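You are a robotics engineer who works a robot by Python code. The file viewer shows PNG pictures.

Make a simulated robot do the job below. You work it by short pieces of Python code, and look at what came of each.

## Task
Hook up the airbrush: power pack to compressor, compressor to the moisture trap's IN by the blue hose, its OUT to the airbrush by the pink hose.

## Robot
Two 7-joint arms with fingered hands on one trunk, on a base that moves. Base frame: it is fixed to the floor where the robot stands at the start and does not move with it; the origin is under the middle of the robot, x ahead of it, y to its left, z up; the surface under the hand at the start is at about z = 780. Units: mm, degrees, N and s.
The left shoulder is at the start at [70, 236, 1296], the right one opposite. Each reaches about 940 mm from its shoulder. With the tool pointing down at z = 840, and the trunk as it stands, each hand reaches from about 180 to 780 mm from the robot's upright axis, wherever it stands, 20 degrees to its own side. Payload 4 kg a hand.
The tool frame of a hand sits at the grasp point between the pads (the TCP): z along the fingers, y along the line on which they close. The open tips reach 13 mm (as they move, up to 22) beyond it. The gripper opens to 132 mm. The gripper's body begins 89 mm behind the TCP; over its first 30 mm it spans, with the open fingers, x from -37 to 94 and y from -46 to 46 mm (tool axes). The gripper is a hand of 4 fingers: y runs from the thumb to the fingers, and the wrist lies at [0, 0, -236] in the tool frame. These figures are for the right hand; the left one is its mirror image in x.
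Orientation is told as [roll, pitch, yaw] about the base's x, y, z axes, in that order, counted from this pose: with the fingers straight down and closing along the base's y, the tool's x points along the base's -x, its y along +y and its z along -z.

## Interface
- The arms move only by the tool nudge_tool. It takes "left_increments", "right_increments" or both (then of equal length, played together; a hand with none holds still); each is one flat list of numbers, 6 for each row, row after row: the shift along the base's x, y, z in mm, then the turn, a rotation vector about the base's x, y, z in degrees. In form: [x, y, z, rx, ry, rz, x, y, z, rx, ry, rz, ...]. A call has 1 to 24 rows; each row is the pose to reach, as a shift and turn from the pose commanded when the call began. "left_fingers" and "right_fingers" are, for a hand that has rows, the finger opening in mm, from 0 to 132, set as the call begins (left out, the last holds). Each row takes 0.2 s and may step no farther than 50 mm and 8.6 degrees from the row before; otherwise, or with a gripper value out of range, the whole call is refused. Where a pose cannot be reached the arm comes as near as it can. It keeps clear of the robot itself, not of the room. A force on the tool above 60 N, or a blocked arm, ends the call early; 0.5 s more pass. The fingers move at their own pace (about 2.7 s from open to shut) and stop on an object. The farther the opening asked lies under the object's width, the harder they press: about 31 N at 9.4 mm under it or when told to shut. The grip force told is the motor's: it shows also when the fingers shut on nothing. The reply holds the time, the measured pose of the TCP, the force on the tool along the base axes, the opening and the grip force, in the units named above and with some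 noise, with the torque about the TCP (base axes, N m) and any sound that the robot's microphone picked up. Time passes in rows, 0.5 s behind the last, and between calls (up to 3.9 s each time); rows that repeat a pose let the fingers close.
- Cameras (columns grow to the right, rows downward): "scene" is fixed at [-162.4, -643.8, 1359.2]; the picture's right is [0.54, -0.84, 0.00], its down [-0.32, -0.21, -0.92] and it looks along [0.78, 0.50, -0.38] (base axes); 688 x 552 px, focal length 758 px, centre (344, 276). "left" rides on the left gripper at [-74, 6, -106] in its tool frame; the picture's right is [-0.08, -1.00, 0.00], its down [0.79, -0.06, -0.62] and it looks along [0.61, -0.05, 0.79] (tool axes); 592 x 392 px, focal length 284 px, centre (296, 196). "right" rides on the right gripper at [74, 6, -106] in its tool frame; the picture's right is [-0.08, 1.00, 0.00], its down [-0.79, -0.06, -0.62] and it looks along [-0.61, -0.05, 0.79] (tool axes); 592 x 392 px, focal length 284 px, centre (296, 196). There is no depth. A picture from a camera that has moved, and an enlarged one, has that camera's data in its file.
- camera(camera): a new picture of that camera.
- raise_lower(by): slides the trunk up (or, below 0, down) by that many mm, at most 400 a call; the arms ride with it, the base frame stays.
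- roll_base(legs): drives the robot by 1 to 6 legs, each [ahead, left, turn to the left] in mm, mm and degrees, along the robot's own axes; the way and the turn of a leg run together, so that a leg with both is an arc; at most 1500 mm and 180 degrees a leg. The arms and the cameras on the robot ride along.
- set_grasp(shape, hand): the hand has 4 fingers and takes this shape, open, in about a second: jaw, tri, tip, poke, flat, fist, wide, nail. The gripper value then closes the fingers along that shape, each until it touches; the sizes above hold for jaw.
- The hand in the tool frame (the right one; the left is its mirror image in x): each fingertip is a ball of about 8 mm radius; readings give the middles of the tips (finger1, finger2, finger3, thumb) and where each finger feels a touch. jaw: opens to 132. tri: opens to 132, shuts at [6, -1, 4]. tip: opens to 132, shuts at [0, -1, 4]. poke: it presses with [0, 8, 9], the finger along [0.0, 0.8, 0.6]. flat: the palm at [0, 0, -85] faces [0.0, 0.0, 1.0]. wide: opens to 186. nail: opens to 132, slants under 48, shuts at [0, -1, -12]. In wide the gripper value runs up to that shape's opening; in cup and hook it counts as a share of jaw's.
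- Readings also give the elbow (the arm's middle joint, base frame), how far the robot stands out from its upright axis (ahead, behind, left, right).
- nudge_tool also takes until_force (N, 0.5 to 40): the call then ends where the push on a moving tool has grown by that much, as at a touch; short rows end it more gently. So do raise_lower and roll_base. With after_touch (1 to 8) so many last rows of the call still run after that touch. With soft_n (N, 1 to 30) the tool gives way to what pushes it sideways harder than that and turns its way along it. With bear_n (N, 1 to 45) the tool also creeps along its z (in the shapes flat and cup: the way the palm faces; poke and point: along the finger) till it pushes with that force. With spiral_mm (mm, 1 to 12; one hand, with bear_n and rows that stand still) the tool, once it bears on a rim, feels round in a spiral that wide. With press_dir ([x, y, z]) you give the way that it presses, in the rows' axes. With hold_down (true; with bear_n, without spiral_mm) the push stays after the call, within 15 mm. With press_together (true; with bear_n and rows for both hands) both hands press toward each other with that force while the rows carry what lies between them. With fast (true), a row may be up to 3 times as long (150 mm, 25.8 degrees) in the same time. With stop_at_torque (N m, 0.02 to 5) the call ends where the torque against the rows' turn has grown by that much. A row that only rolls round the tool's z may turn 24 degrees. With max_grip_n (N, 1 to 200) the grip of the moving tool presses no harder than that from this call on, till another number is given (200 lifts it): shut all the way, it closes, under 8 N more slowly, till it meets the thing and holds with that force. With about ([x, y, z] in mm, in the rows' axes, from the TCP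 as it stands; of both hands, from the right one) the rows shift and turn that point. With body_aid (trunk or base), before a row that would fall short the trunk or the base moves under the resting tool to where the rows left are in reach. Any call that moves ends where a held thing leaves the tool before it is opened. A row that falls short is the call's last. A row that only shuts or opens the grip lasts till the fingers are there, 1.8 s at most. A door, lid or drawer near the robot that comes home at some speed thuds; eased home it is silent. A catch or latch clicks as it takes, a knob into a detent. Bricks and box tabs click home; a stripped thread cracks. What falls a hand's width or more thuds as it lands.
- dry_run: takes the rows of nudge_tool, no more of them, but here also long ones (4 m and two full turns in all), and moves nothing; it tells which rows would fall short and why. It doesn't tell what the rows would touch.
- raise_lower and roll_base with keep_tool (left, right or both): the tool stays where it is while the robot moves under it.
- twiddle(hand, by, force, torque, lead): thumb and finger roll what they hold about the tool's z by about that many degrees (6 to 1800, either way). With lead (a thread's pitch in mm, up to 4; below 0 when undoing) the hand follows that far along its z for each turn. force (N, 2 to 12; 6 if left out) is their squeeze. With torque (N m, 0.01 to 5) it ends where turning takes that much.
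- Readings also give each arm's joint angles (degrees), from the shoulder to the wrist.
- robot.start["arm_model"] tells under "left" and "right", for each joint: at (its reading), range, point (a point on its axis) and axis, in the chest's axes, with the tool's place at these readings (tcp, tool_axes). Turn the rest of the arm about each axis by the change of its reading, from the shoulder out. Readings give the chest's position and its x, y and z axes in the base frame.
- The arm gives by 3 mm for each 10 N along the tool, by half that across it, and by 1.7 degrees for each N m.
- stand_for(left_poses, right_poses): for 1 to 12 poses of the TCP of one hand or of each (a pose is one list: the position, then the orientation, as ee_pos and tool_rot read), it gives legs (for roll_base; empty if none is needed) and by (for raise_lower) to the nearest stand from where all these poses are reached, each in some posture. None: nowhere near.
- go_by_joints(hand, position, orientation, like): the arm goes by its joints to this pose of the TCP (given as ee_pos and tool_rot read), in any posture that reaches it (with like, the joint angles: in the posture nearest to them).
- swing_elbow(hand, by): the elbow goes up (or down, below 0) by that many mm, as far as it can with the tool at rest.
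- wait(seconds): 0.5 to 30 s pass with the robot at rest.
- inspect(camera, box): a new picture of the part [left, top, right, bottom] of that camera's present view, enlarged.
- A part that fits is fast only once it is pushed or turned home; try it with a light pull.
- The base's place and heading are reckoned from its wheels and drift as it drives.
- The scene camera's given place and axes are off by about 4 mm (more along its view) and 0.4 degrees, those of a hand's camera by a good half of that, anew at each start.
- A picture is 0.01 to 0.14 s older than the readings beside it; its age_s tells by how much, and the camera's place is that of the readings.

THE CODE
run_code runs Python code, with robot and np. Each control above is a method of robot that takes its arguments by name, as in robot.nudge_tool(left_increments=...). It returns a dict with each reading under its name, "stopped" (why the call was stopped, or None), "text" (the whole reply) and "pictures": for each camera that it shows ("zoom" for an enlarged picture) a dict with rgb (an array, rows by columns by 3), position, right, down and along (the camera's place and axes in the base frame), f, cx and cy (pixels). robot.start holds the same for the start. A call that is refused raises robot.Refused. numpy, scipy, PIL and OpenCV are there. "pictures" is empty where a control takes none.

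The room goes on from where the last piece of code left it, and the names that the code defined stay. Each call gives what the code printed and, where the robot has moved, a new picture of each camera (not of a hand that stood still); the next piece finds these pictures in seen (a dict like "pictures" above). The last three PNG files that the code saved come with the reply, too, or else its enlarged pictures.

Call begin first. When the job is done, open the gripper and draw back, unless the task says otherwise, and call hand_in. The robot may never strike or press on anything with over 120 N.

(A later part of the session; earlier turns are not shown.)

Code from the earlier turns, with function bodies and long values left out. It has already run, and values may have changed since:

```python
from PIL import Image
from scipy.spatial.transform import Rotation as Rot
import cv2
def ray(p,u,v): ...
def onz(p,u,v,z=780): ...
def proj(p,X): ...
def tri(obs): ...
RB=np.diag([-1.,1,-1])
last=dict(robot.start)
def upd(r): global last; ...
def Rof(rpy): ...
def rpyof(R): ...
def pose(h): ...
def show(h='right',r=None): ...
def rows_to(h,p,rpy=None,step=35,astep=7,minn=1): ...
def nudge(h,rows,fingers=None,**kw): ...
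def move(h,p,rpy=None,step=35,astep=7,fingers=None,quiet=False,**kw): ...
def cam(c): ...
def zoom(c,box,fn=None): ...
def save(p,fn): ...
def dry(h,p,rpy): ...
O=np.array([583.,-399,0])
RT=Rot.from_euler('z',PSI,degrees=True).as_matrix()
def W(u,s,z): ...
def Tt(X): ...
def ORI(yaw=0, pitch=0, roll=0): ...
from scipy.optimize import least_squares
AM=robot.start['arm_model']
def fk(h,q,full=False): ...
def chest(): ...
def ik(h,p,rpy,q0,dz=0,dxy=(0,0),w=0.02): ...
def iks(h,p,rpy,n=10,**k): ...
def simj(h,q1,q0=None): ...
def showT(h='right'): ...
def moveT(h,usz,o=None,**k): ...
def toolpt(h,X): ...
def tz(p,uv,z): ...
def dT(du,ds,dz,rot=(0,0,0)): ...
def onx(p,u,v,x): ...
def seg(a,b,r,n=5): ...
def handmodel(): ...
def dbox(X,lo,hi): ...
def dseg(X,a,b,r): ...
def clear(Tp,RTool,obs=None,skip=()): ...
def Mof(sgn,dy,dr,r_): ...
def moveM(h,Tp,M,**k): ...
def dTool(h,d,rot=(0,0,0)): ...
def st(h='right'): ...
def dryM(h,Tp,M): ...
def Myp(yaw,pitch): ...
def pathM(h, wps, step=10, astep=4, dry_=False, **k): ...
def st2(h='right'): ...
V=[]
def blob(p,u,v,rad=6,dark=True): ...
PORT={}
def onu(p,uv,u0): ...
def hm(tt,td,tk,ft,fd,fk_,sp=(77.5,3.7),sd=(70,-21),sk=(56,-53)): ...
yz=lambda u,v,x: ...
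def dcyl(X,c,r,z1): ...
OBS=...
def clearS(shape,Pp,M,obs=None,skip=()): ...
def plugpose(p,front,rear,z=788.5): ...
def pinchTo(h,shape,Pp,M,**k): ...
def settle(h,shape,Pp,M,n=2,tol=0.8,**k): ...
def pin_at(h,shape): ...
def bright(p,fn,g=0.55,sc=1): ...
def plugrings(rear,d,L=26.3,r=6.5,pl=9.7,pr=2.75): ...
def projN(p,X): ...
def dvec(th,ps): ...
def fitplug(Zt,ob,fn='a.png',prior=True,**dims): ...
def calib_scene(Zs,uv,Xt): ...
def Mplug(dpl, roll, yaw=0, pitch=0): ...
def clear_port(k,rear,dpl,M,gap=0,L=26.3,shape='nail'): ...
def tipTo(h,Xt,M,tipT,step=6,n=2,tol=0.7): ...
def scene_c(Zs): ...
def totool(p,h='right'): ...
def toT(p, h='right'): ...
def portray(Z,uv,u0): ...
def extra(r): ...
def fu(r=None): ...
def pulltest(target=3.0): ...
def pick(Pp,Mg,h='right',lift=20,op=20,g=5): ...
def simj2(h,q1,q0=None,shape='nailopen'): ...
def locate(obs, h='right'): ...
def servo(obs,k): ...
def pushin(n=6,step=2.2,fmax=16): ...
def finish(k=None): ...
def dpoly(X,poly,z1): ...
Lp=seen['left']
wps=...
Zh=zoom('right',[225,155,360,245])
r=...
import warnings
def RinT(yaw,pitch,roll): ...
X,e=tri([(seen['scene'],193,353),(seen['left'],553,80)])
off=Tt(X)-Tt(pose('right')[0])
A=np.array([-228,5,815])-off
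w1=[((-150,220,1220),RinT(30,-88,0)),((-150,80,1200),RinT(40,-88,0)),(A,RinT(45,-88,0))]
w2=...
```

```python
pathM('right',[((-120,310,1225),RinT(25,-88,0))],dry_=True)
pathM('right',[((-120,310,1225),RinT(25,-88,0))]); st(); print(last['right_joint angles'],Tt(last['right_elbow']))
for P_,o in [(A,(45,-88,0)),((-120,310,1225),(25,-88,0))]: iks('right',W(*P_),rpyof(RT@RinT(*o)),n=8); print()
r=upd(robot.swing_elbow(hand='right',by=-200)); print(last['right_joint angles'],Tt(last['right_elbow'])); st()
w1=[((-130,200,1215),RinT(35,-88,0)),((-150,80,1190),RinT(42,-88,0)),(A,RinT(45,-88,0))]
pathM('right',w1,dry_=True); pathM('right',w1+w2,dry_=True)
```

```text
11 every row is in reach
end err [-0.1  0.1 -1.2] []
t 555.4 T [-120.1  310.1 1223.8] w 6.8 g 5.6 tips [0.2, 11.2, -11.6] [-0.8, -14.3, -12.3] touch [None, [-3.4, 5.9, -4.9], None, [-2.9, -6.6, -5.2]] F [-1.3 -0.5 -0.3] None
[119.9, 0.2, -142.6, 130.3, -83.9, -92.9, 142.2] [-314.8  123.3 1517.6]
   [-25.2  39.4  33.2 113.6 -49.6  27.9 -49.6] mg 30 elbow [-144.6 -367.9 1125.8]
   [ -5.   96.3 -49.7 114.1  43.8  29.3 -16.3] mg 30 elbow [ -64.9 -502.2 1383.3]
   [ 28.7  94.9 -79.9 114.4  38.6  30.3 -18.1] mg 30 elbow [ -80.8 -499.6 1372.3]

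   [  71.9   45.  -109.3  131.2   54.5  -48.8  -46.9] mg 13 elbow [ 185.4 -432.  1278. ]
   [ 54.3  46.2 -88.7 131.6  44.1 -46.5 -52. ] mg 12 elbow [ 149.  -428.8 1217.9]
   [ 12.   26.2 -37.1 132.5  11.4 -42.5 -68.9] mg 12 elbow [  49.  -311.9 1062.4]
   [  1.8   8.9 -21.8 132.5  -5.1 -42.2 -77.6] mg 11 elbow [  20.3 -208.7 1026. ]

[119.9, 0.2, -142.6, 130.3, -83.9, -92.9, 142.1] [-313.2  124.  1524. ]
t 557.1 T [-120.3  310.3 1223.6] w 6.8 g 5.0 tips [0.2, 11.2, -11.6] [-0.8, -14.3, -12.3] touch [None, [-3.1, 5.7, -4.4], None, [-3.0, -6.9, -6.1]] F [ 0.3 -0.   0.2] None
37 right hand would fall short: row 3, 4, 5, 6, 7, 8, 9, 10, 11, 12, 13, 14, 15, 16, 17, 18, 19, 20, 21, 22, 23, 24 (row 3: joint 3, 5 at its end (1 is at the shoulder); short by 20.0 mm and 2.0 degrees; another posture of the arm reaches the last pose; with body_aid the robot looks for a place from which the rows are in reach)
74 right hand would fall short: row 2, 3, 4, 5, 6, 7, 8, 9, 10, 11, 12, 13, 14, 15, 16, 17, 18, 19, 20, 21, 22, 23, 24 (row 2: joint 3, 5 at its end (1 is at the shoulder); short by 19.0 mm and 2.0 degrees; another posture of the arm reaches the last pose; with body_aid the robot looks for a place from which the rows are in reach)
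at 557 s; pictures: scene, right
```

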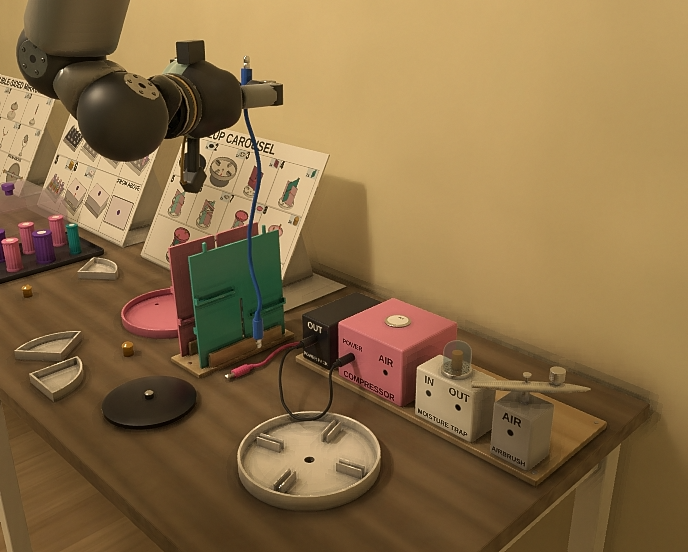

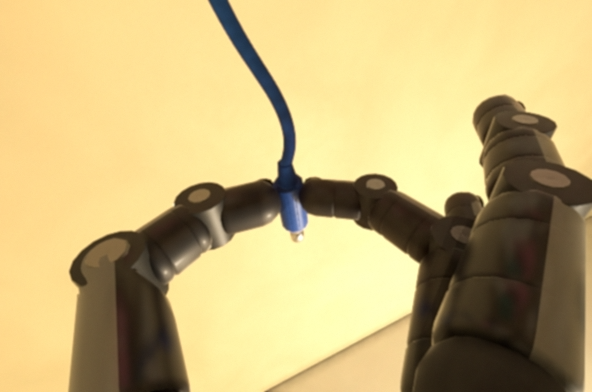

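```python
r=upd(robot.raise_lower(by=-130,keep_tool='right')); print(r['stopped'],last['right_joint angles'],Tt(last['right_elbow'])); st()
r=upd(robot.swing_elbow(hand='right',by=-300)); print(last['right_joint angles'],Tt(last['right_elbow'])); st()
pathM('right',w1,dry_=True); pathM('right',w1+w2,dry_=True)
```

```text
None [130.3, -7.9, -146.6, 133.4, -83.6, -86.6, 153.7] [-351.5  170.5 1533.3]
t 558.4 T [-120.6  310.  1224.6] w 6.8 g 5.5 tips [0.2, 11.2, -11.6] [-0.8, -14.3, -12.3] touch [None, [-3.3, 4.7, -4.7], None, [-3.4, -7.1, -5.4]] F [-0.3 -0.3  0. ] None
[130.3, -7.9, -146.5, 133.4, -83.6, -86.6, 153.6] [-351.3  170.3 1531.2]
t 559.1 T [-120.6  310.5 1224.4] w 6.8 g 5.3 tips [0.2, 11.2, -11.6] [-0.8, -14.3, -12.3] touch [None, [-2.4, 5.8, -4.7], None, [-3.0, -7.8, -5.7]] F [-0.4  0.5 -0.2] None
37 right hand would fall short: row 2, 3, 4, 5, 6, 7, 8, 9, 10, 11, 12, 13, 14, 15, 16, 17, 18, 19, 20, 21, 22, 23, 24 (row 2: joint 3, 5 at its end (1 is at the shoulder); short by 10.0 mm and 1.0 degrees; another posture of the arm reaches the last pose; with body_aid the robot looks for a place from which the rows are in reach)
74 right hand would fall short: row 2, 3, 4, 5, 6, 7, 8, 9, 10, 11, 12, 13, 14, 15, 16, 17, 18, 19, 20, 21, 22, 23, 24 (row 2: joint 3, 5 at its end (1 is at the shoulder); short by 28.0 mm and 3.0 degrees; another posture of the arm reaches the last pose; with body_aid the robot looks for a place from which the rows are in reach)
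at 559 s; pictures: scene, left
```

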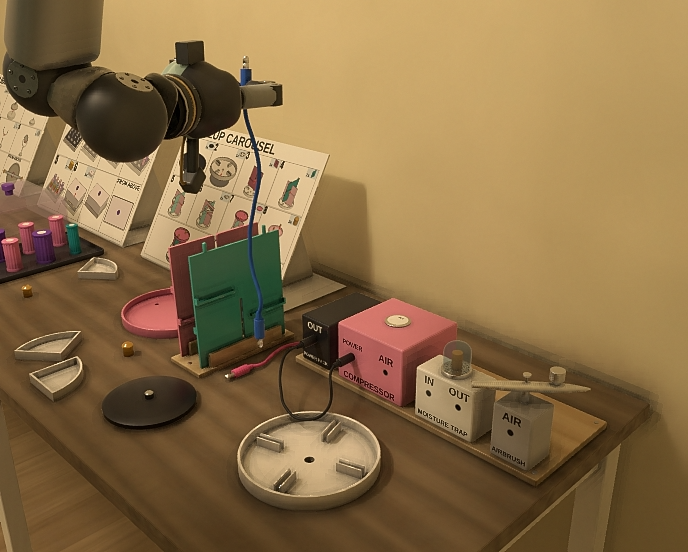

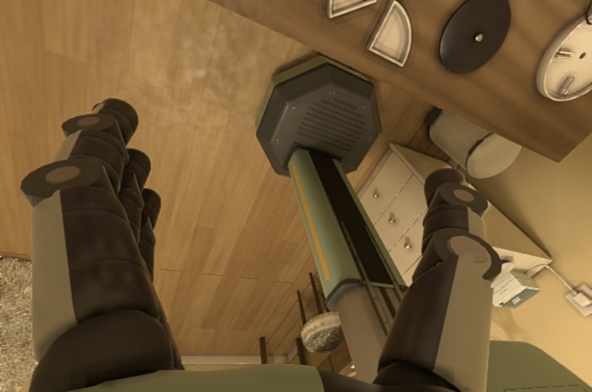

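```python
def tool_of(q,h='right'):
    c,C=chest(); P,Q,pts=fk(h,q,True); return Tt(c+C@P),RT.T@C@Q,Tt(c+C@pts[3])
q0=np.array(last['right_joint angles']); P0,M0,_=tool_of(q0)
qg,e,mg,el=ik('right',W(-120,250,1225),rpyof(RT@RinT(25,-88,0)),np.array([50,46,-85,125,44,-46,-52.])); print(qg,e,mg,Tt(el))
rg=np.array(AM['right']['range']); dpl0=dvec(12,0); N=8
def cost(x):
    Q=np.vstack([q0,x.reshape(N-1,7),qg]); e=[0.12*np.diff(Q,axis=0).ravel()]
    for i in range(1,N):
        P,M,_=tool_of(Q[i]); e.append((P-(P0+(np.array([-120,250,1225])-P0)*i/N))*np.array([0.05,0.05,0.1])); e.append((M@dpl0-[0.15,0.07,0.98])*9)
    return np.concatenate(e)
x0=np.linspace(q0,qg,N+1)[1:-1].ravel(); lo=np.tile(rg[:,0]+4,N-1); hi=np.tile(rg[:,1]-4,N-1)
s=least_squares(cost,np.clip(x0,lo+.1,hi-.1),bounds=(lo,hi),max_nfev=25); QP=np.vstack([q0,s.x.reshape(N-1,7),qg])
for q in QP:
    P,M,el=tool_of(q); print(q,P,'plug up %.0f'%np.degrees(np.arcsin((M@dpl0)[2])),'z',M[:,2],'elbow',el)
```

```text
[ 58.2  60.8 -82.6 137.2  27.3 -44.4 -34.4] 0.005954059366824754 6.847911468200579 [-463.2 -178.5 1231.5]
[ 130.3   -7.9 -146.5  133.4  -83.6  -86.6  153.6] [-125.7  312.1 1226.4] plug up 76 z [ 0.9  0.4 -0. ] elbow [-353.5  174.6 1532. ]
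[ 126.3    4.  -140.1  133.5  -71.8  -89.5  128.3] [-123.6  305.7 1226.3] plug up 79 z [0.9 0.4 0. ] elbow [-336.9  105.2 1518. ]
[ 121.1   14.9 -133.2  134.2  -59.7  -90.9  103.2] [-123.2  298.1 1225.9] plug up 80 z [1.  0.3 0. ] elbow [-328.2   42.5 1489.6]
[ 114.7   24.4 -125.5  134.8  -47.2  -91.2   78.3] [-122.5  290.2 1226.1] plug up 79 z [1.  0.2 0. ] elbow [-327.4  -11.1 1451.5]
[ 107.4   33.1 -117.1  135.7  -33.9  -89.5   53.9] [-121.3  282.  1226.8] plug up 76 z [ 1.   0.2 -0. ] elbow [-335.5  -56.9 1409.5]
[  99.1   42.  -107.8  137.   -19.6  -83.4   29.8] [-119.3  274.8 1227.7] plug up 70 z [ 1.   0.2 -0.1] elbow [-356.1 -101.  1365.8]
[ 88.1  51.3 -98.5 137.9  -3.8 -71.6   6.2] [-116.7  269.1 1228.2] plug up 67 z [ 1.   0.2 -0.2] elbow [-391.3 -142.3 1318.9]
[ 73.8  58.1 -90.1 137.8  12.5 -57.1 -15.4] [-115.7  262.1 1227.6] plug up 70 z [ 0.9  0.4 -0.1] elbow [-430.8 -169.  1273.1]
[ 58.2  60.8 -82.6 137.2  27.3 -44.4 -34.4] [-120.  250. 1225.] plug up 76 z [ 0.9  0.4 -0. ] elbow [-463.2 -178.5 1231.5]
at 559 s; pictures: none, as the robot has not moved
```

```python
def goq(q,h='right'):
    P,M,el=tool_of(q,h)
    r=upd(robot.go_by_joints(hand=h,position=[float(x) for x in W(*P)],orientation=[float(x) for x in rpyof(RT@M)],like=[float(x) for x in q])); print(r[h+'_joint angles']); st(h); return r
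for i in (2,4,6,8):
    goq(QP[i])
    if not last.get('right_touch'): break
w1=[((-130,200,1215),RinT(35,-88,0)),((-150,80,1190),RinT(42,-88,0)),(A,RinT(45,-88,0))]
pathM('right',w1,dry_=True); pathM('right',w1+w2,dry_=True)
```

```text
[119.5, 17.1, -130.2, 134.9, -62.5, -91.3, 102.3]
t 561.6 T [-123.6  297.2 1225.7] w 6.7 g 5.4 tips [-0.1, 10.5, -10.7] [-0.8, -14.3, -12.3] touch [None, [-3.1, 5.4, -5.4], None, [-2.6, -7.1, -6.6]] F [-0.2 -0.2  0.1] None
[104.6, 33.9, -113.7, 136.2, -36.5, -90.4, 53.5]
t 563.3 T [-120.6  282.4 1224.2] w 6.6 g 5.1 tips [-0.1, 10.5, -10.7] [-0.8, -14.3, -12.3] touch [None, [-2.7, 5.3, -4.5], None, [-2.9, -7.1, -6.1]] F [ 0.2  0.1 -0.4] None
Traceback (most recent call last):
  File "code126", line 6, in <module>
    goq(QP[i])
    ~~~^^^^^^^
  File "code126", line 4, in goq
    r=upd(robot.go_by_joints(hand=h,position=[float(x) for x in W(*P)],orientation=[float(x) for x in rpyof(RT@M)],like=[float(x) for x in q])); print(r[h+'_joint angles']); st(h); return r
          ~~~~~~~~~~~~~~~~~~^^^^^^^^^^^^^^^^^^^^^^^^^^^^^^^^^^^^^^^^^^^^^^^^^^^^^^^^^^^^^^^^^^^^^^^^^^^^^^^^^^^^^^^^^^^^^^^^^^^^^^^^^^^^^^^^^^
Refused: it found no way there; nothing moved
at 564 s; pictures: scene, right
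```

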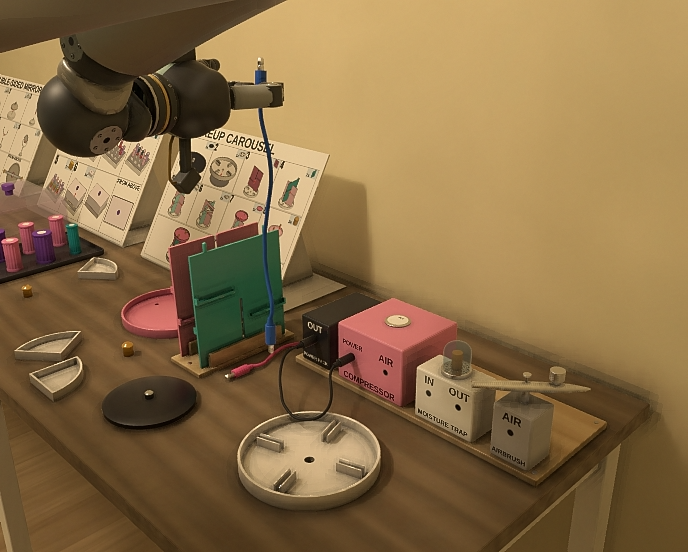

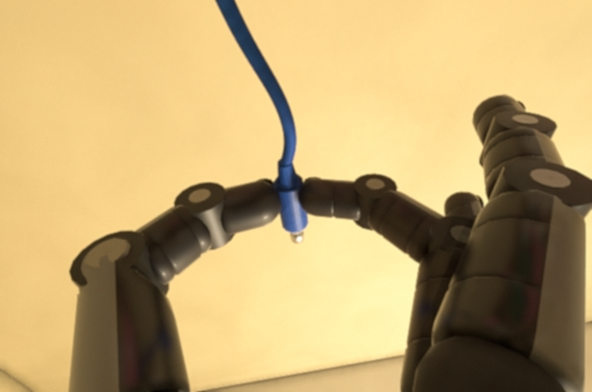

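```python
pathM('right',[((-85,250,1222),RinT(15,-85,0))],dry_=True)
pathM('right',[((-85,250,1222),RinT(15,-85,0))]); print(last['right_joint angles'],Tt(last['right_elbow'])); st()
r=upd(robot.swing_elbow(hand='right',by=-280)); print(last['right_joint angles'],Tt(last['right_elbow'])); st()
w1=[((-120,180,1215),RinT(30,-88,0)),((-150,80,1190),RinT(42,-88,0)),(A,RinT(45,-88,0))]
pathM('right',w1,dry_=True); pathM('right',w1+w2,dry_=True)
```

```text
6 right hand would fall short: row 4, 5 (row 4: joint 3 at its end (1 is at the shoulder); short by 5.0 mm and 1.0 degrees; another posture of the arm reaches the last pose; with body_aid the robot looks for a place from which the rows are in reach)
end err [-10.8   9.6   1.4] ['right hand out of reach, approached as far as the arm can: row 4 (row 4: joint 3 at its end (1 is at the shoulder); short by 5.0 mm and 1.0 degrees)']
[135.7, 7.1, -147.0, 134.3, -43.6, -77.7, 105.5] [-369.2   77.4 1560.2]
t 565.5 T [ -95.8  259.6 1223.4] w 5.7 g 5.0 tips [-0.1, 10.5, -10.7] [-0.8, -14.3, -12.3] touch [None, [-2.4, 4.8, -4.8], None, [-2.3, -7.1, -5.6]] F [-0.4 -0.5  0.6] None
[131.8, 0.4, -144.2, 132.8, -74.3, -76.7, 137.3] [-355.8  119.2 1542.2]
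t 567.4 T [ -95.6  260.  1223.9] w 6.0 g 5.3 tips [-0.1, 10.5, -10.7] [-0.8, -14.3, -12.3] touch [None, [-1.8, 5.4, -6.3], None, [-1.5, -7.6, -7.0]] F [ 0.4  0.4 -0.7] None
32 right hand would fall short: row 1, 2, 3, 4, 5, 6, 7, 8, 9, 10, 11, 12, 13, 14, 15, 16, 17, 18, 19, 20, 21, 22, 23, 24 (row 1: joint 3 at its end (1 is at the shoulder); short by 5.0 mm and 1.0 degrees; another posture of the arm reaches the last pose; with body_aid the robot looks for a place from which the rows are in reach)
69 right hand would fall short: row 1, 2, 3, 4, 5, 6, 7, 8, 9, 10, 11, 12, 13, 14, 15, 16, 17, 18, 19, 20, 21, 22, 23, 24 (row 1: joint 3 at its end (1 is at the shoulder); short by 5.0 mm and 1.0 degrees; another posture of the arm reaches the last pose; with body_aid the robot looks for a place from which the rows are in reach)
at 567 s; pictures: scene, right
```

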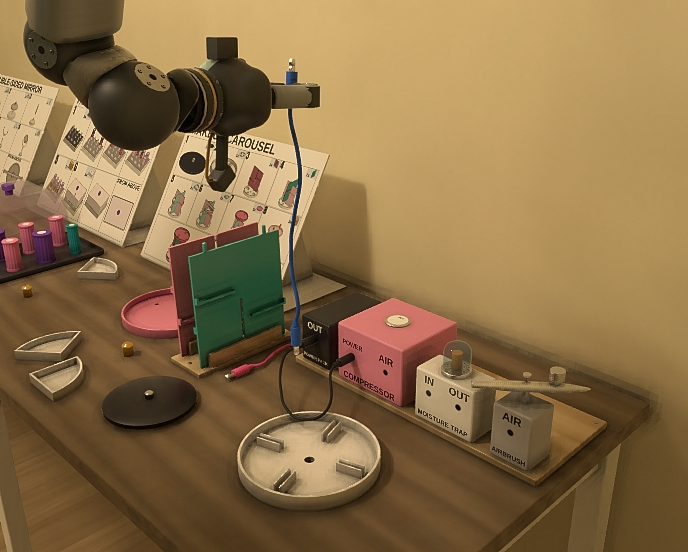

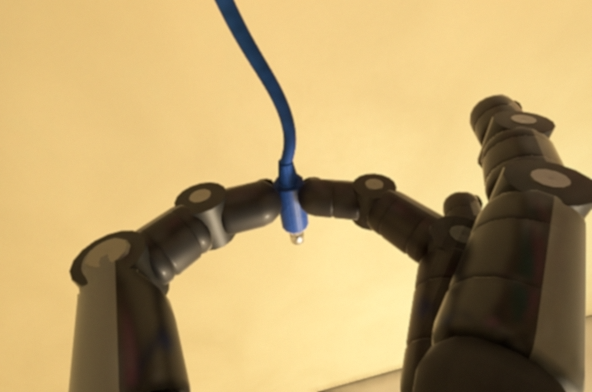

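```python
print(tz(seen['left'] if 'left' in seen else Lp,(300,275),0))
r=upd(robot.roll_base(legs=[[-130,0,0]],keep_tool='right')); print(r['stopped'],last['right_joint angles'],Tt(last['right_elbow'])); st()
def planq(Pg,Mg,qinit,N=8,dpl0=dvec(12,0)):
    q0=np.array(last['right_joint angles']); P0,M0,_=tool_of(q0)
    qg,e,mg,el=ik('right',W(*Pg),rpyof(RT@Mg),np.array(qinit,float)); up0=M0@dpl0; up1=Mg@dpl0
    def cost(x):
        Q=np.vstack([q0,x.reshape(N-1,7),qg]); e=[0.12*np.diff(Q,axis=0).ravel()]
        for i in range(1,N):
            P,M,_=tool_of(Q[i]); e.append((P-(P0+(np.array(Pg)-P0)*i/N))*np.array([0.05,0.05,0.1])); e.append((M@dpl0-(up0+(up1-up0)*i/N))*9)
        return np.concatenate(e)
    x0=np.linspace(q0,qg,N+1)[1:-1].ravel(); lo=np.tile(rg[:,0]+5,N-1); hi=np.tile(rg[:,1]-5,N-1)
    s=least_squares(cost,np.clip(x0,lo+.1,hi-.1),bounds=(lo,hi),max_nfev=25); QP=np.vstack([q0,s.x.reshape(N-1,7),qg])
    for q in QP:
        P,M,el=tool_of(q); print(q,P,'plug up %.0f'%np.degrees(np.arcsin((M@dpl0)[2])),'elbow',el)
    return QP
QP=planq(np.array([-110,230,1224.]),RinT(25,-88,0),[35,40,-55,110,20,-35,-50])
```

```text
[-1896.5  -133.6     0. ]
None [135.2, 0.4, -147.3, 132.8, -58.4, -76.3, 124.7] [-370.6  120.8 1554.7]
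t 569.4 T [ -96.7  260.5 1222.5] w 6.0 g 5.4 tips [-0.1, 10.5, -10.7] [-0.8, -14.3, -12.3] touch [None, [-2.1, 5.0, -5.8], None, [-2.9, -6.5, -6.7]] F [-0.6  0.2  0.1] None
[ 135.2    0.4 -147.3  132.8  -58.4  -76.3  124.7] [-101.3  261.2 1225.7] plug up 74 elbow [-373.5  124.4 1559.3]
[ 129.7   14.  -139.7  133.   -52.   -78.8  102.3] [-101.3  259.1 1225.2] plug up 74 elbow [-359.    45.  1531.5]
[ 122.3   26.  -131.1  133.4  -44.7  -80.7   80.2] [-102.   255.7 1225.1] plug up 74 elbow [-353.9  -21.2 1486.5]
[ 113.3   35.8 -121.1  134.   -36.3  -81.2   58.6] [-102.9  251.6 1225.5] plug up 72 elbow [-358.3  -72.2 1434.3]
[ 103.    44.3 -110.1  134.9  -26.7  -78.6   37.6] [-103.8  247.4 1226. ] plug up 69 elbow [-373.2 -111.9 1382.1]
[ 91.3  51.9 -98.5 135.8 -15.9 -71.7  17.7] [-104.3  243.9 1226.5] plug up 67 elbow [-399.4 -144.8 1332.6]
[ 77.4  58.2 -87.  136.2  -4.3 -61.4  -0.6] [-104.6  240.7 1226.3] plug up 67 elbow [-432.9 -169.  1287.7]
[ 62.   61.6 -76.2 135.7   6.9 -50.3 -16.6] [-106.   236.7 1225.4] plug up 70 elbow [-465.  -181.4 1248.2]
[ 46.2  62.  -66.1 134.8  17.1 -40.  -31. ] [-110.  230. 1224.] plug up 76 elbow [-493.5 -183.7 1210.7]
at 569 s; pictures: scene, left
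```

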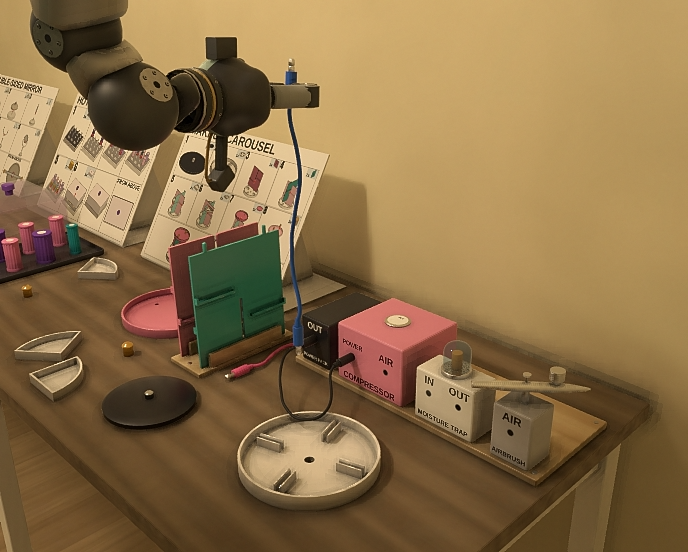

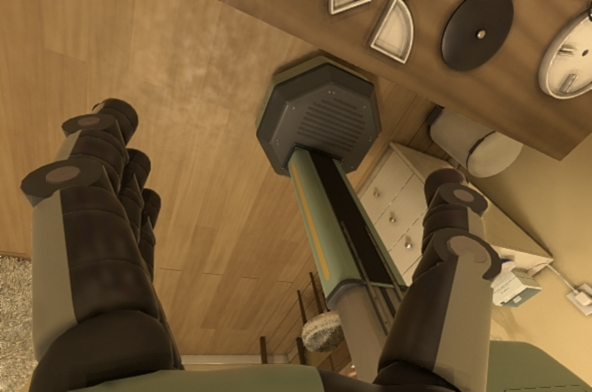

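```python
print(last['robot x, y, heading'])
r=upd(robot.roll_base(legs=[[-130,0,0]])); print(r['stopped'],r['robot x, y, heading']); st()
QP=planq(np.array([-110,230,1224.]),RinT(25,-88,0),[35,40,-55,100,20,-35,-50])
for i in (2,4,6,8):
    try: goq(QP[i])
    except robot.Refused as ex: print(i,ex); break
    if not last.get('right_touch'): break
```

```text
[-30.1, 86.1, -12.6]
None [-156.9, 115.9, -12.7]
t 571.2 T [-227.3  259.5 1223.9] w 6.0 g 5.5 tips [-0.1, 10.5, -10.7] [-0.8, -14.3, -12.3] touch [None, [-2.3, 5.7, -5.1], None, [-1.0, -6.6, -5.9]] F [ 0.5  0.1 -0.8] None
[ 135.2    0.3 -147.4  132.7  -58.3  -76.3  124.7] [-231.5  259.4 1226.7] plug up 74 elbow [-504.7  123.5 1560. ]
[ 128.1   13.7 -138.7  129.6  -53.6  -77.7  102.3] [-215.2  257.9 1226. ] plug up 74 elbow [-484.5   46.3 1524.9]
[ 119.1   24.7 -128.2  126.7  -47.8  -78.9   80.1] [-199.5  254.6 1225.8] plug up 74 elbow [-474.7  -14.7 1473.9]
[ 108.7   33.1 -116.1  124.2  -40.7  -78.9   58.4] [-184.4  250.5 1226.1] plug up 72 elbow [-474.2  -57.9 1417.6]
[  97.2   39.5 -102.4  122.2  -32.5  -75.7   37.3] [-169.4  246.4 1226.6] plug up 69 elbow [-483.1  -89.6 1362.1]
[ 84.3  44.9 -87.5 120.4 -23.6 -67.5  17.1] [-153.9  243.2 1227. ] plug up 65 elbow [-502.1 -115.1 1307.2]
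[ 69.3  48.  -71.8 118.  -15.4 -55.2  -1.6] [-137.7  240.5 1226.8] plug up 65 elbow [-527.5 -130.4 1251.7]
[ 53.7  46.9 -56.1 114.3  -9.5 -42.  -18. ] [-122.1  237.1 1225.7] plug up 69 elbow [-552.2 -128.1 1194.7]
[ 39.4  41.5 -41.1 110.2  -6.4 -29.7 -33.1] [-110.1  230.  1224. ] plug up 76 elbow [-576.7 -106.8 1135.6]
[117.5, 27.4, -125.8, 127.9, -46.0, -80.2, 75.0]
t 575.2 T [-197.7  253.7 1224.8] w 6.0 g 5.4 tips [-0.1, 10.5, -10.7] [-0.8, -14.3, -12.3] touch [None, [-1.3, 5.4, -6.2], None, [-0.8, -7.2, -6.8]] F [-0.3 -0.3 -0.9] None
[95.3, 39.8, -99.3, 122.9, -35.5, -76.6, 38.0]
t 577.9 T [-169.3  247.8 1223.2] w 5.9 g 5.6 tips [-0.1, 10.5, -10.7] [-0.8, -14.3, -12.3] touch [None, [-1.2, 5.2, -6.6], None, [-1.8, -5.8, -7.6]] F [ 0.6 -0.1 -0.1] None
[70.7, 48.4, -72.9, 119.1, -16.4, -56.0, 0.2]
t 580.6 T [-138.   240.7 1224.7] w 5.6 g 5.6 tips [-0.1, 10.5, -10.7] [0.4, -12.7, -13.7] touch [None, [-0.9, 5.6, -6.7], None, [0.5, -7.8, -7.6]] F [-0.1 -0.6 -0.1] None
[58.2, 51.2, -67.8, 111.4, 5.3, -30.6, -21.2]
t 582.5 T [-110.3  229.2 1222.5] w 5.5 g 5.1 tips [-0.1, 10.5, -10.7] [-0.2, -14.1, -14.0] touch [None, [0.2, 4.9, -6.6], None, [-0.1, -7.0, -7.4]] F [0.2 0.7 0.2] None
at 583 s; pictures: scene, right, left
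```

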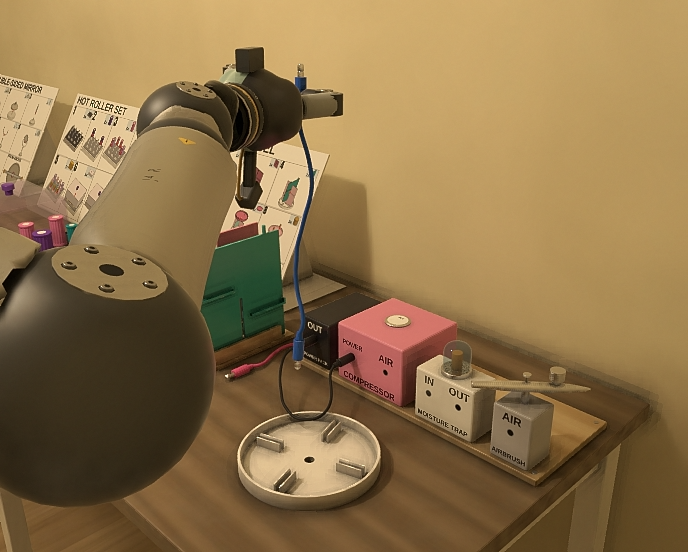

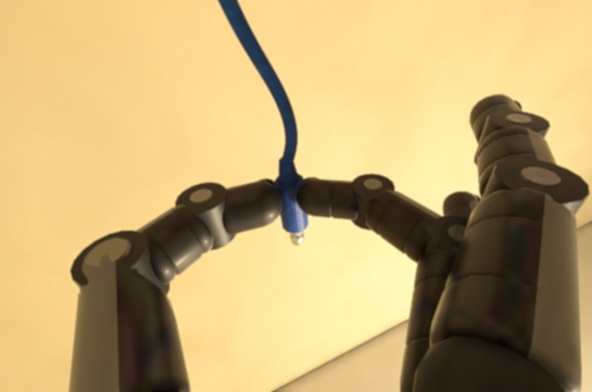

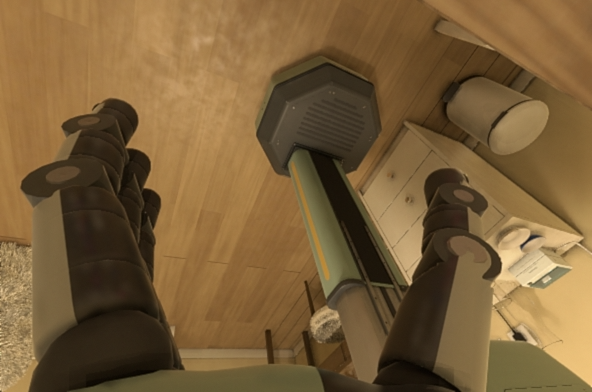

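```python
r=upd(robot.raise_lower(by=90,keep_tool='right')); print(r['stopped'],last['right_joint angles'],Tt(last['right_elbow'])); st()
w1=[((-150,100,1195),RinT(40,-88,0)),(A,RinT(45,-88,0))]
pathM('right',w1,dry_=True); pathM('right',w1); st(); print(last['right_joint angles'],Tt(last['right_elbow']))
r=upd(robot.roll_base(legs=[[120,0,0]],keep_tool='right')); print(r['stopped'],r['robot x, y, heading'],last['right_joint angles'],Tt(last['right_elbow'])); st()
upd(robot.wait(seconds=1.5))
pathM('right',w2,dry_=True)
zoom('left',[420,0,592,130],'b.png');
```

```text
None [50.0, 48.2, -72.6, 105.0, 18.0, -23.6, -30.1] [-565.  -131.2 1265.1]
t 586.2 T [-110.3  230.  1221.7] w 5.5 g 5.2 tips [-0.1, 10.5, -10.7] [-0.2, -14.1, -14.0] touch [None, [-0.3, 5.1, -7.4], None, [-0.6, -7.0, -7.0]] F [ 0.2 -0.8  0.8] None
28 every row is in reach
end err [0.5 1.1 1.7] []
t 594.2 T [-214.1   12.7 1136.3] w 5.5 g 5.0 tips [-0.1, 10.5, -10.7] [-0.2, -14.1, -14.0] touch [None, [1.7, 5.4, -6.1], None, [0.3, -7.4, -7.7]] F [-0.1 -0.2 -0.5] None
[35.9, 73.4, -71.6, 90.3, 22.9, 33.6, -17.7] [-684.2 -217.8 1323.3]
None [-39.3, 87.8, -12.7] [23.0, 87.4, -75.9, 107.2, 38.7, 31.6, -20.3] [-624.5 -238.7 1382.3]
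t 597.9 T [-216.1   10.3 1136.9] w 5.5 g 5.4 tips [-0.1, 10.5, -10.7] [-0.2, -14.1, -14.0] touch [None, [0.2, 5.9, -6.7], None, [-0.1, -7.0, -7.8]] F [ 0.3 -0.8 -1.1] None
38 every row is in reach
at 600 s; pictures: scene, right, left, b.png
```

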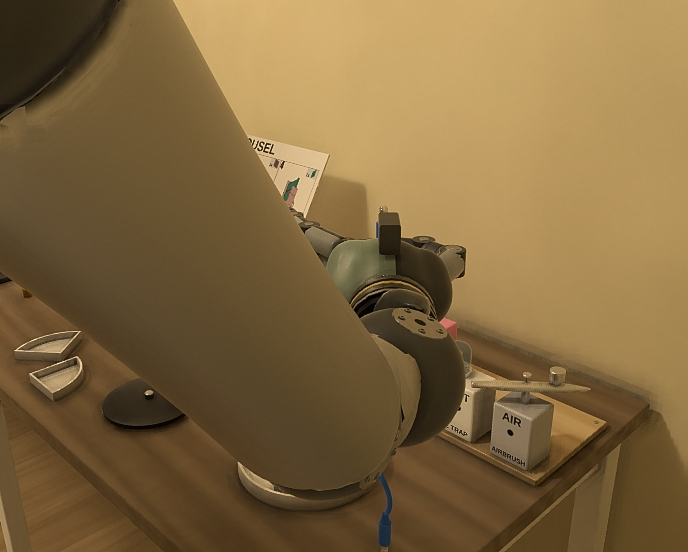

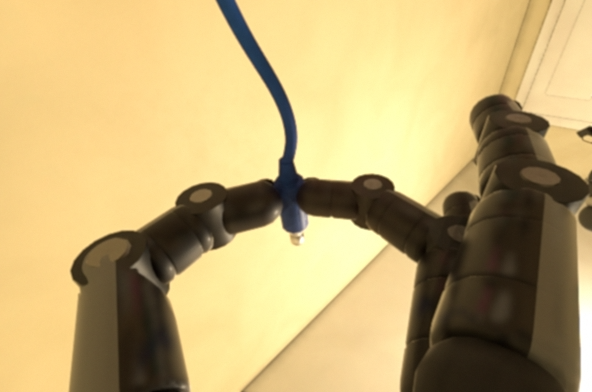

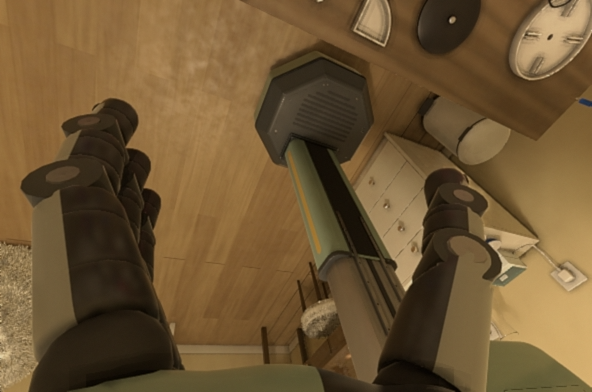

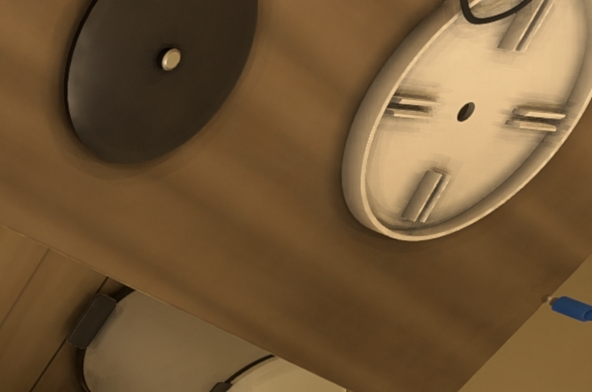

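```python
X,e=tri([(seen['scene'],384,551),(seen['left'],578,100)]); tipL=Tt(X); print(tipL,e)
tp=Tt(pose('right')[0]); A2=tp+np.array([-232,15,815])-tipL; print(A2)
w2=[(A2,RinT(45,-88,0)),(A2+[4,4,-32],RinT(45,-88,0)),(A2+[35,38,-58],RinT(45,-82,0)),((-140,108,1020),RinT(40,-68,0)),((-105,160,950),RinT(25,-45,10)),((-80,192,895),RinT(8,-22,30))]
if np.linalg.norm(A2-tp)<50:
    pathM('right',w2[:1]); upd(robot.wait(seconds=1)); pathM('right',w2[1:]); st(); print(last['right_joint angles'],Tt(last['right_elbow']))
    Zh=zoom('right',[225,160,360,250]); bright(Zh,'a.png',0.7)
    zoom('left',[420,0,592,130],'b.png');
```

```text
[-223.8    0.7  810.5] [array([-1.,  1.]), array([ 0.7, -0.3])]
[-224.1   23.9 1140.1]
end err [-2.1 -0.8  2.3] []
end err [ 0.9  2.2 -1.9] []
t 611.2 T [-79.1 194.2 893.1] w 5.6 g 5.2 tips [0.3, 9.2, -11.1] [-0.2, -14.1, -14.0] touch [None, [-0.4, 5.6, -6.1], None, [0.4, -6.7, -7.7]] F [-0.5 -0.7 -0.9] None
[49.6, 37.5, -70.0, 71.0, -43.2, -2.5, 13.2] [-419.8  -83.7 1237.7]
at 612 s; pictures: scene, right, a.png, b.png
```

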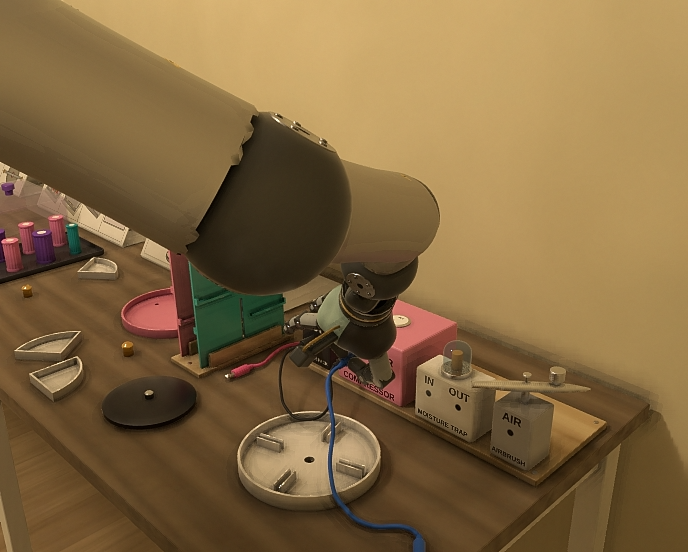

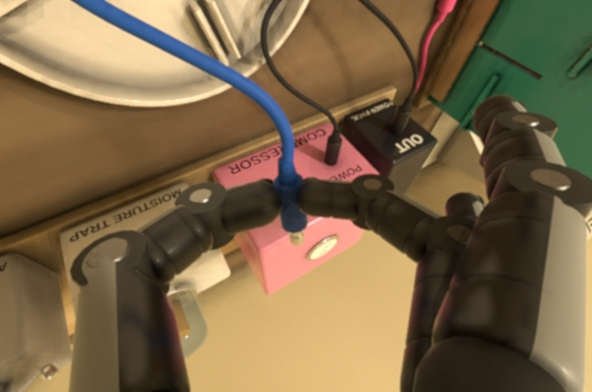

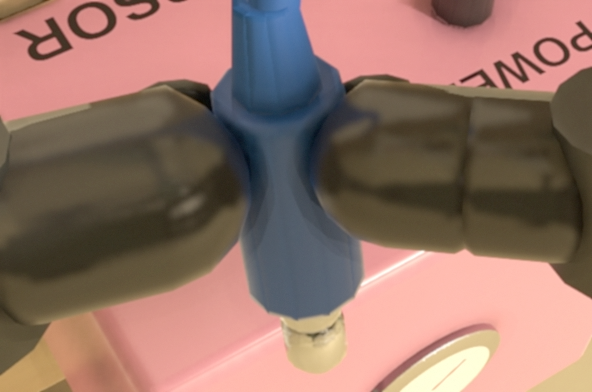

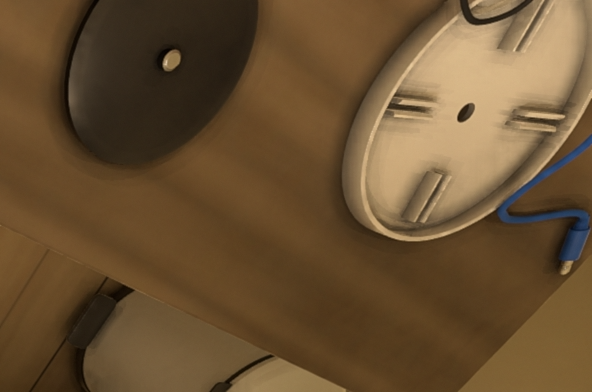

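```python
ob=dict(rel_x=267,rear_l=212,rear_r=343,rear_b=141,front_l=246,front_r=362,front_b=318,pin_b=374,pin_x=315)
for pl in (13,15,17): rear,dpl=fitplug(totool(Zh),ob,pl=pl,pr=3.2)
rear,dpl=fitplug(totool(Zh),ob,pl=15,pr=3.2)
OBS['blk1']=lambda X:dseg(X,(6,268,837),(-32,268,837),6.5)
for gap in (0,6):
  for pt in (0,-6):
    print('gap',gap,'tilt',pt,[(ro,)+clear_port('AIR',rear,dpl,Mplug(dpl,ro,pitch=pt),gap=gap) for ro in range(40,70,5)])
```

```text
rear [ 3.4 -3.  -5.5] theta 1.8 psi 0.9 axis at x=0 [ 0.  -2.9 -5.4] res [-1.   1.1  0.1 -2.5  1.3 -0.3  7.1 -4.5 -1.2  2.1]
rear [ 4.3 -2.9 -6.6] theta 4.1 psi 0.7 axis at x=0 [ 0.  -2.8 -6.3] res [-0.9  0.3  0.9 -1.   0.6 -0.5  2.9 -1.9 -0.4  1.2]
rear [ 5.  -2.8 -7.5] theta 6.1 psi 0.6 axis at x=0 [ 0.  -2.7 -6.9] res [-0.8 -0.2  1.5  0.4 -0.1 -0.7 -1.2  0.8  0.3  0.6]
rear [ 4.3 -2.9 -6.6] theta 4.1 psi 0.7 axis at x=0 [ 0.  -2.8 -6.3] res [-0.9  0.3  0.9 -1.   0.6 -0.5  2.9 -1.9 -0.4  1.2]
gap 0 tilt 0 [(40, -10.5, 'comp'), (45, -5.9, 'comp'), (50, -1.4, 'trap'), (55, -6.4, 'trap'), (60, -14.5, 'bowl'), (65, -23.2, 'bowl')]
gap 0 tilt -6 [(40, -5.8, 'comp'), (45, -4.4, 'comp'), (50, 0.2, 'comp'), (55, -3.0, 'trap'), (60, -10.5, 'brush'), (65, -16.9, 'bowl')]
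gap 6 tilt 0 [(40, -4.5, 'comp'), (45, -3.8, 'comp'), (50, 0.2, 'comp'), (55, -2.7, 'bowl'), (60, -11.5, 'bowl'), (65, -18.8, 'bowl')]
gap 6 tilt -6 [(40, 0.2, 'comp'), (45, 1.1, 'comp'), (50, 4.0, 'comp'), (55, 2.8, 'brush'), (60, -5.1, 'bowl'), (65, -11.9, 'bowl')]
at 612 s; pictures: a.png
```

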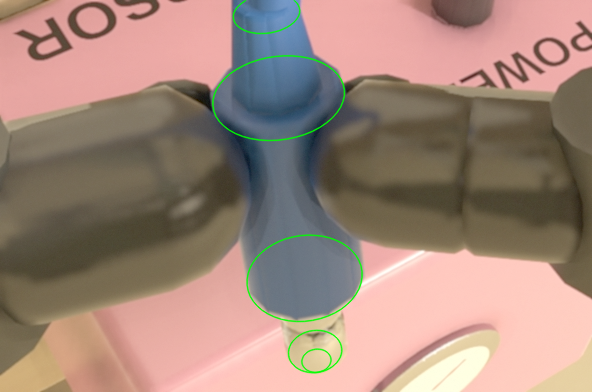

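```python
def search(k,rear,dpl,gap,top=6):
    res=[]
    for ro in range(0,70,5):
        for yw_ in (0,3,6):
            for pt in (0,-3,-6):
                if np.hypot(yw_,pt)>6.5: continue
                res.append((clear_port(k,rear,dpl,Mplug(dpl,ro,yaw=yw_,pitch=pt),gap=gap),ro,yw_,pt))
    res.sort(key=lambda x:-x[0][0]); print(k,gap,res[:top])
for gap in (6,8): search('AIR',rear,dpl,gap)
```

```text
AIR 6 [((4.0, 'comp'), 50, 0, -6), ((2.8, 'comp'), 35, 6, 0), ((2.8, 'brush'), 55, 0, -6), ((2.5, 'comp'), 40, 6, 0), ((2.1, 'comp'), 10, 6, 0), ((1.9, 'comp'), 50, 0, -3)]
AIR 8 [((5.6, 'comp'), 50, 0, -6), ((4.8, 'comp'), 35, 6, 0), ((4.5, 'comp'), 40, 6, 0), ((4.3, 'bowl'), 55, 0, -6), ((3.8, 'comp'), 15, 6, 0), ((3.7, 'comp'), 45, 3, -3)]
at 612 s; pictures: none, as the robot has not moved
```

```python
PL=14.5; tipT=rear+(26.3+PL)*dpl; Mi=Mplug(dpl,50,yaw=2,pitch=-5)
r=upd(robot.raise_lower(by=-60,keep_tool='right')); st()
dryM('right',PORT['AIR']-Mi@tipT+[12,0,0],Mi)
tipTo('right',PORT['AIR']+[-25,0,0],Mi,tipT); st(); print(last['right_joint angles'])
Ph=cam('right'); Zh=zoom('right',[225,185,375,285]); bright(Zh,'b.png',0.7)
```

```text
t 614.0 T [-79.1 193.7 893.5] w 5.6 g 5.9 tips [0.3, 9.2, -11.1] [-0.2, -14.1, -14.0] touch [None, [-0.2, 4.7, -5.7], None, [1.3, -6.0, -7.5]] F [ 0.3  0.3 -0.8] None
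right [ 610.1 -190.4  832.7] [ 50.4  -7.1 -14. ] -> right hand would fall short: row 2 (row 2: the arm is stretched; short by 7.0 mm and 2.0 degrees; the last pose is in reach with the trunk moved by -150.0 mm; with body_aid the robot looks for a place from which the rows are in reach)
tip at [-18.7 204.6 837.5] None []
t 617.0 T [-54.6 209.9 832.6] w 5.6 g 5.3 tips [0.3, 9.2, -11.1] [-0.2, -14.1, -14.0] touch [None, [-0.2, 5.5, -6.6], None, [1.2, -7.1, -6.5]] F [-0.5  0.8 -1. ] None
[61.9, 13.5, -93.1, 15.8, -48.5, 51.0, 7.3]
at 618 s; pictures: scene, right, left, b.png
```

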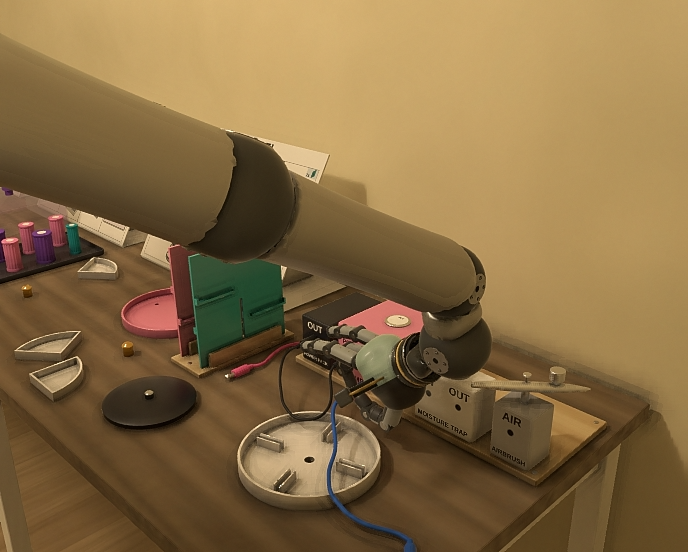

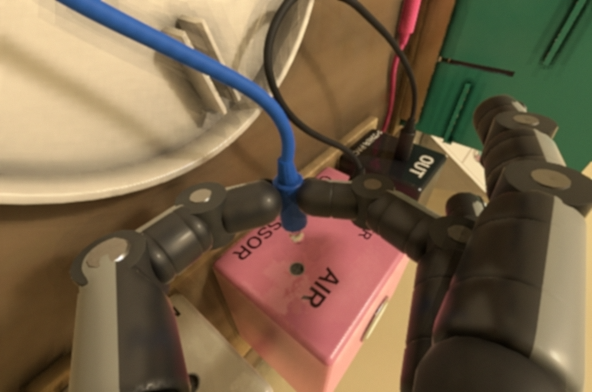

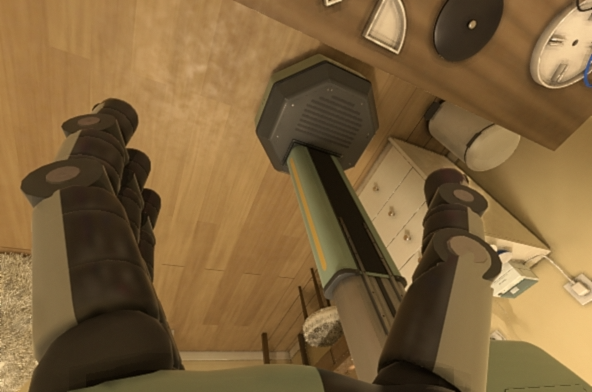

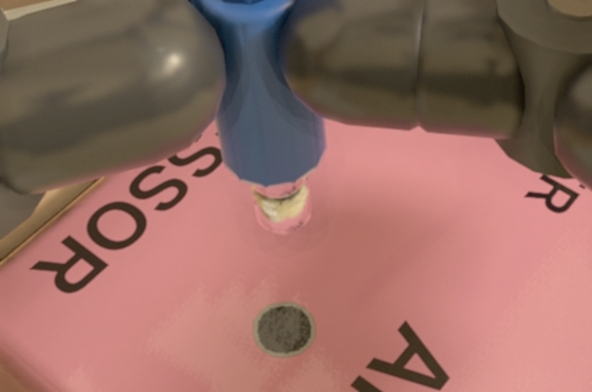

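```python
r=upd(robot.roll_base(legs=[[70,0,0]],keep_tool='right')); print(r['stopped'],r['robot x, y, heading'],last['right_joint angles']); st()
def rectify(p,s0,s1,z0=790,z1=890,k=4,u0=6.4):
    ss,zz=np.meshgrid(np.arange(s1,s0,-1/k),np.arange(z1,z0,-1/k)); X=O+np.c_[np.full(ss.size,u0),ss.ravel(),zz.ravel()]@RT.T
    uv=projN(p,X).astype(np.float32)-0.5; return cv2.remap(p['rgb'],uv[:,0].reshape(ss.shape),uv[:,1].reshape(ss.shape),cv2.INTER_CUBIC)
im=np.hstack([rectify(V[3],160,300),rectify(V[4],-30,160)]); Image.fromarray(im).save('a.png'); print(im.shape)
tipTo('right',PORT['AIR']+[-22,0,0],Mi,tipT); st()
Ph=cam('right'); Zh=zoom('right',[215,195,380,305]); bright(Zh,'b.png',0.7)
```

```text
None [-10.4, 78.0, -13.0] [60.2, 10.1, -62.4, 1.4, -72.1, 29.7, -25.0]
t 619.5 T [-57.2 209.6 833.2] w 5.6 g 5.3 tips [0.3, 9.2, -11.1] [-0.2, -14.1, -14.0] touch [None, [-0.1, 5.5, -5.3], None, [1.4, -7.9, -7.4]] F [ 1.  -0.3 -0.3] None
(400, 1320, 3)
tip at [-14.5 207.4 836.1] None []
t 622.5 T [-50.4 212.8 831.1] w 5.5 g 5.1 tips [-0.2, 9.9, -11.0] [-0.2, -14.1, -14.0] touch [None, [0.5, 5.2, -6.3], None, [0.1, -7.2, -6.7]] F [ 0.2 -0.4 -0.7] None
at 623 s; pictures: scene, right, left, a.png, b.png
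```

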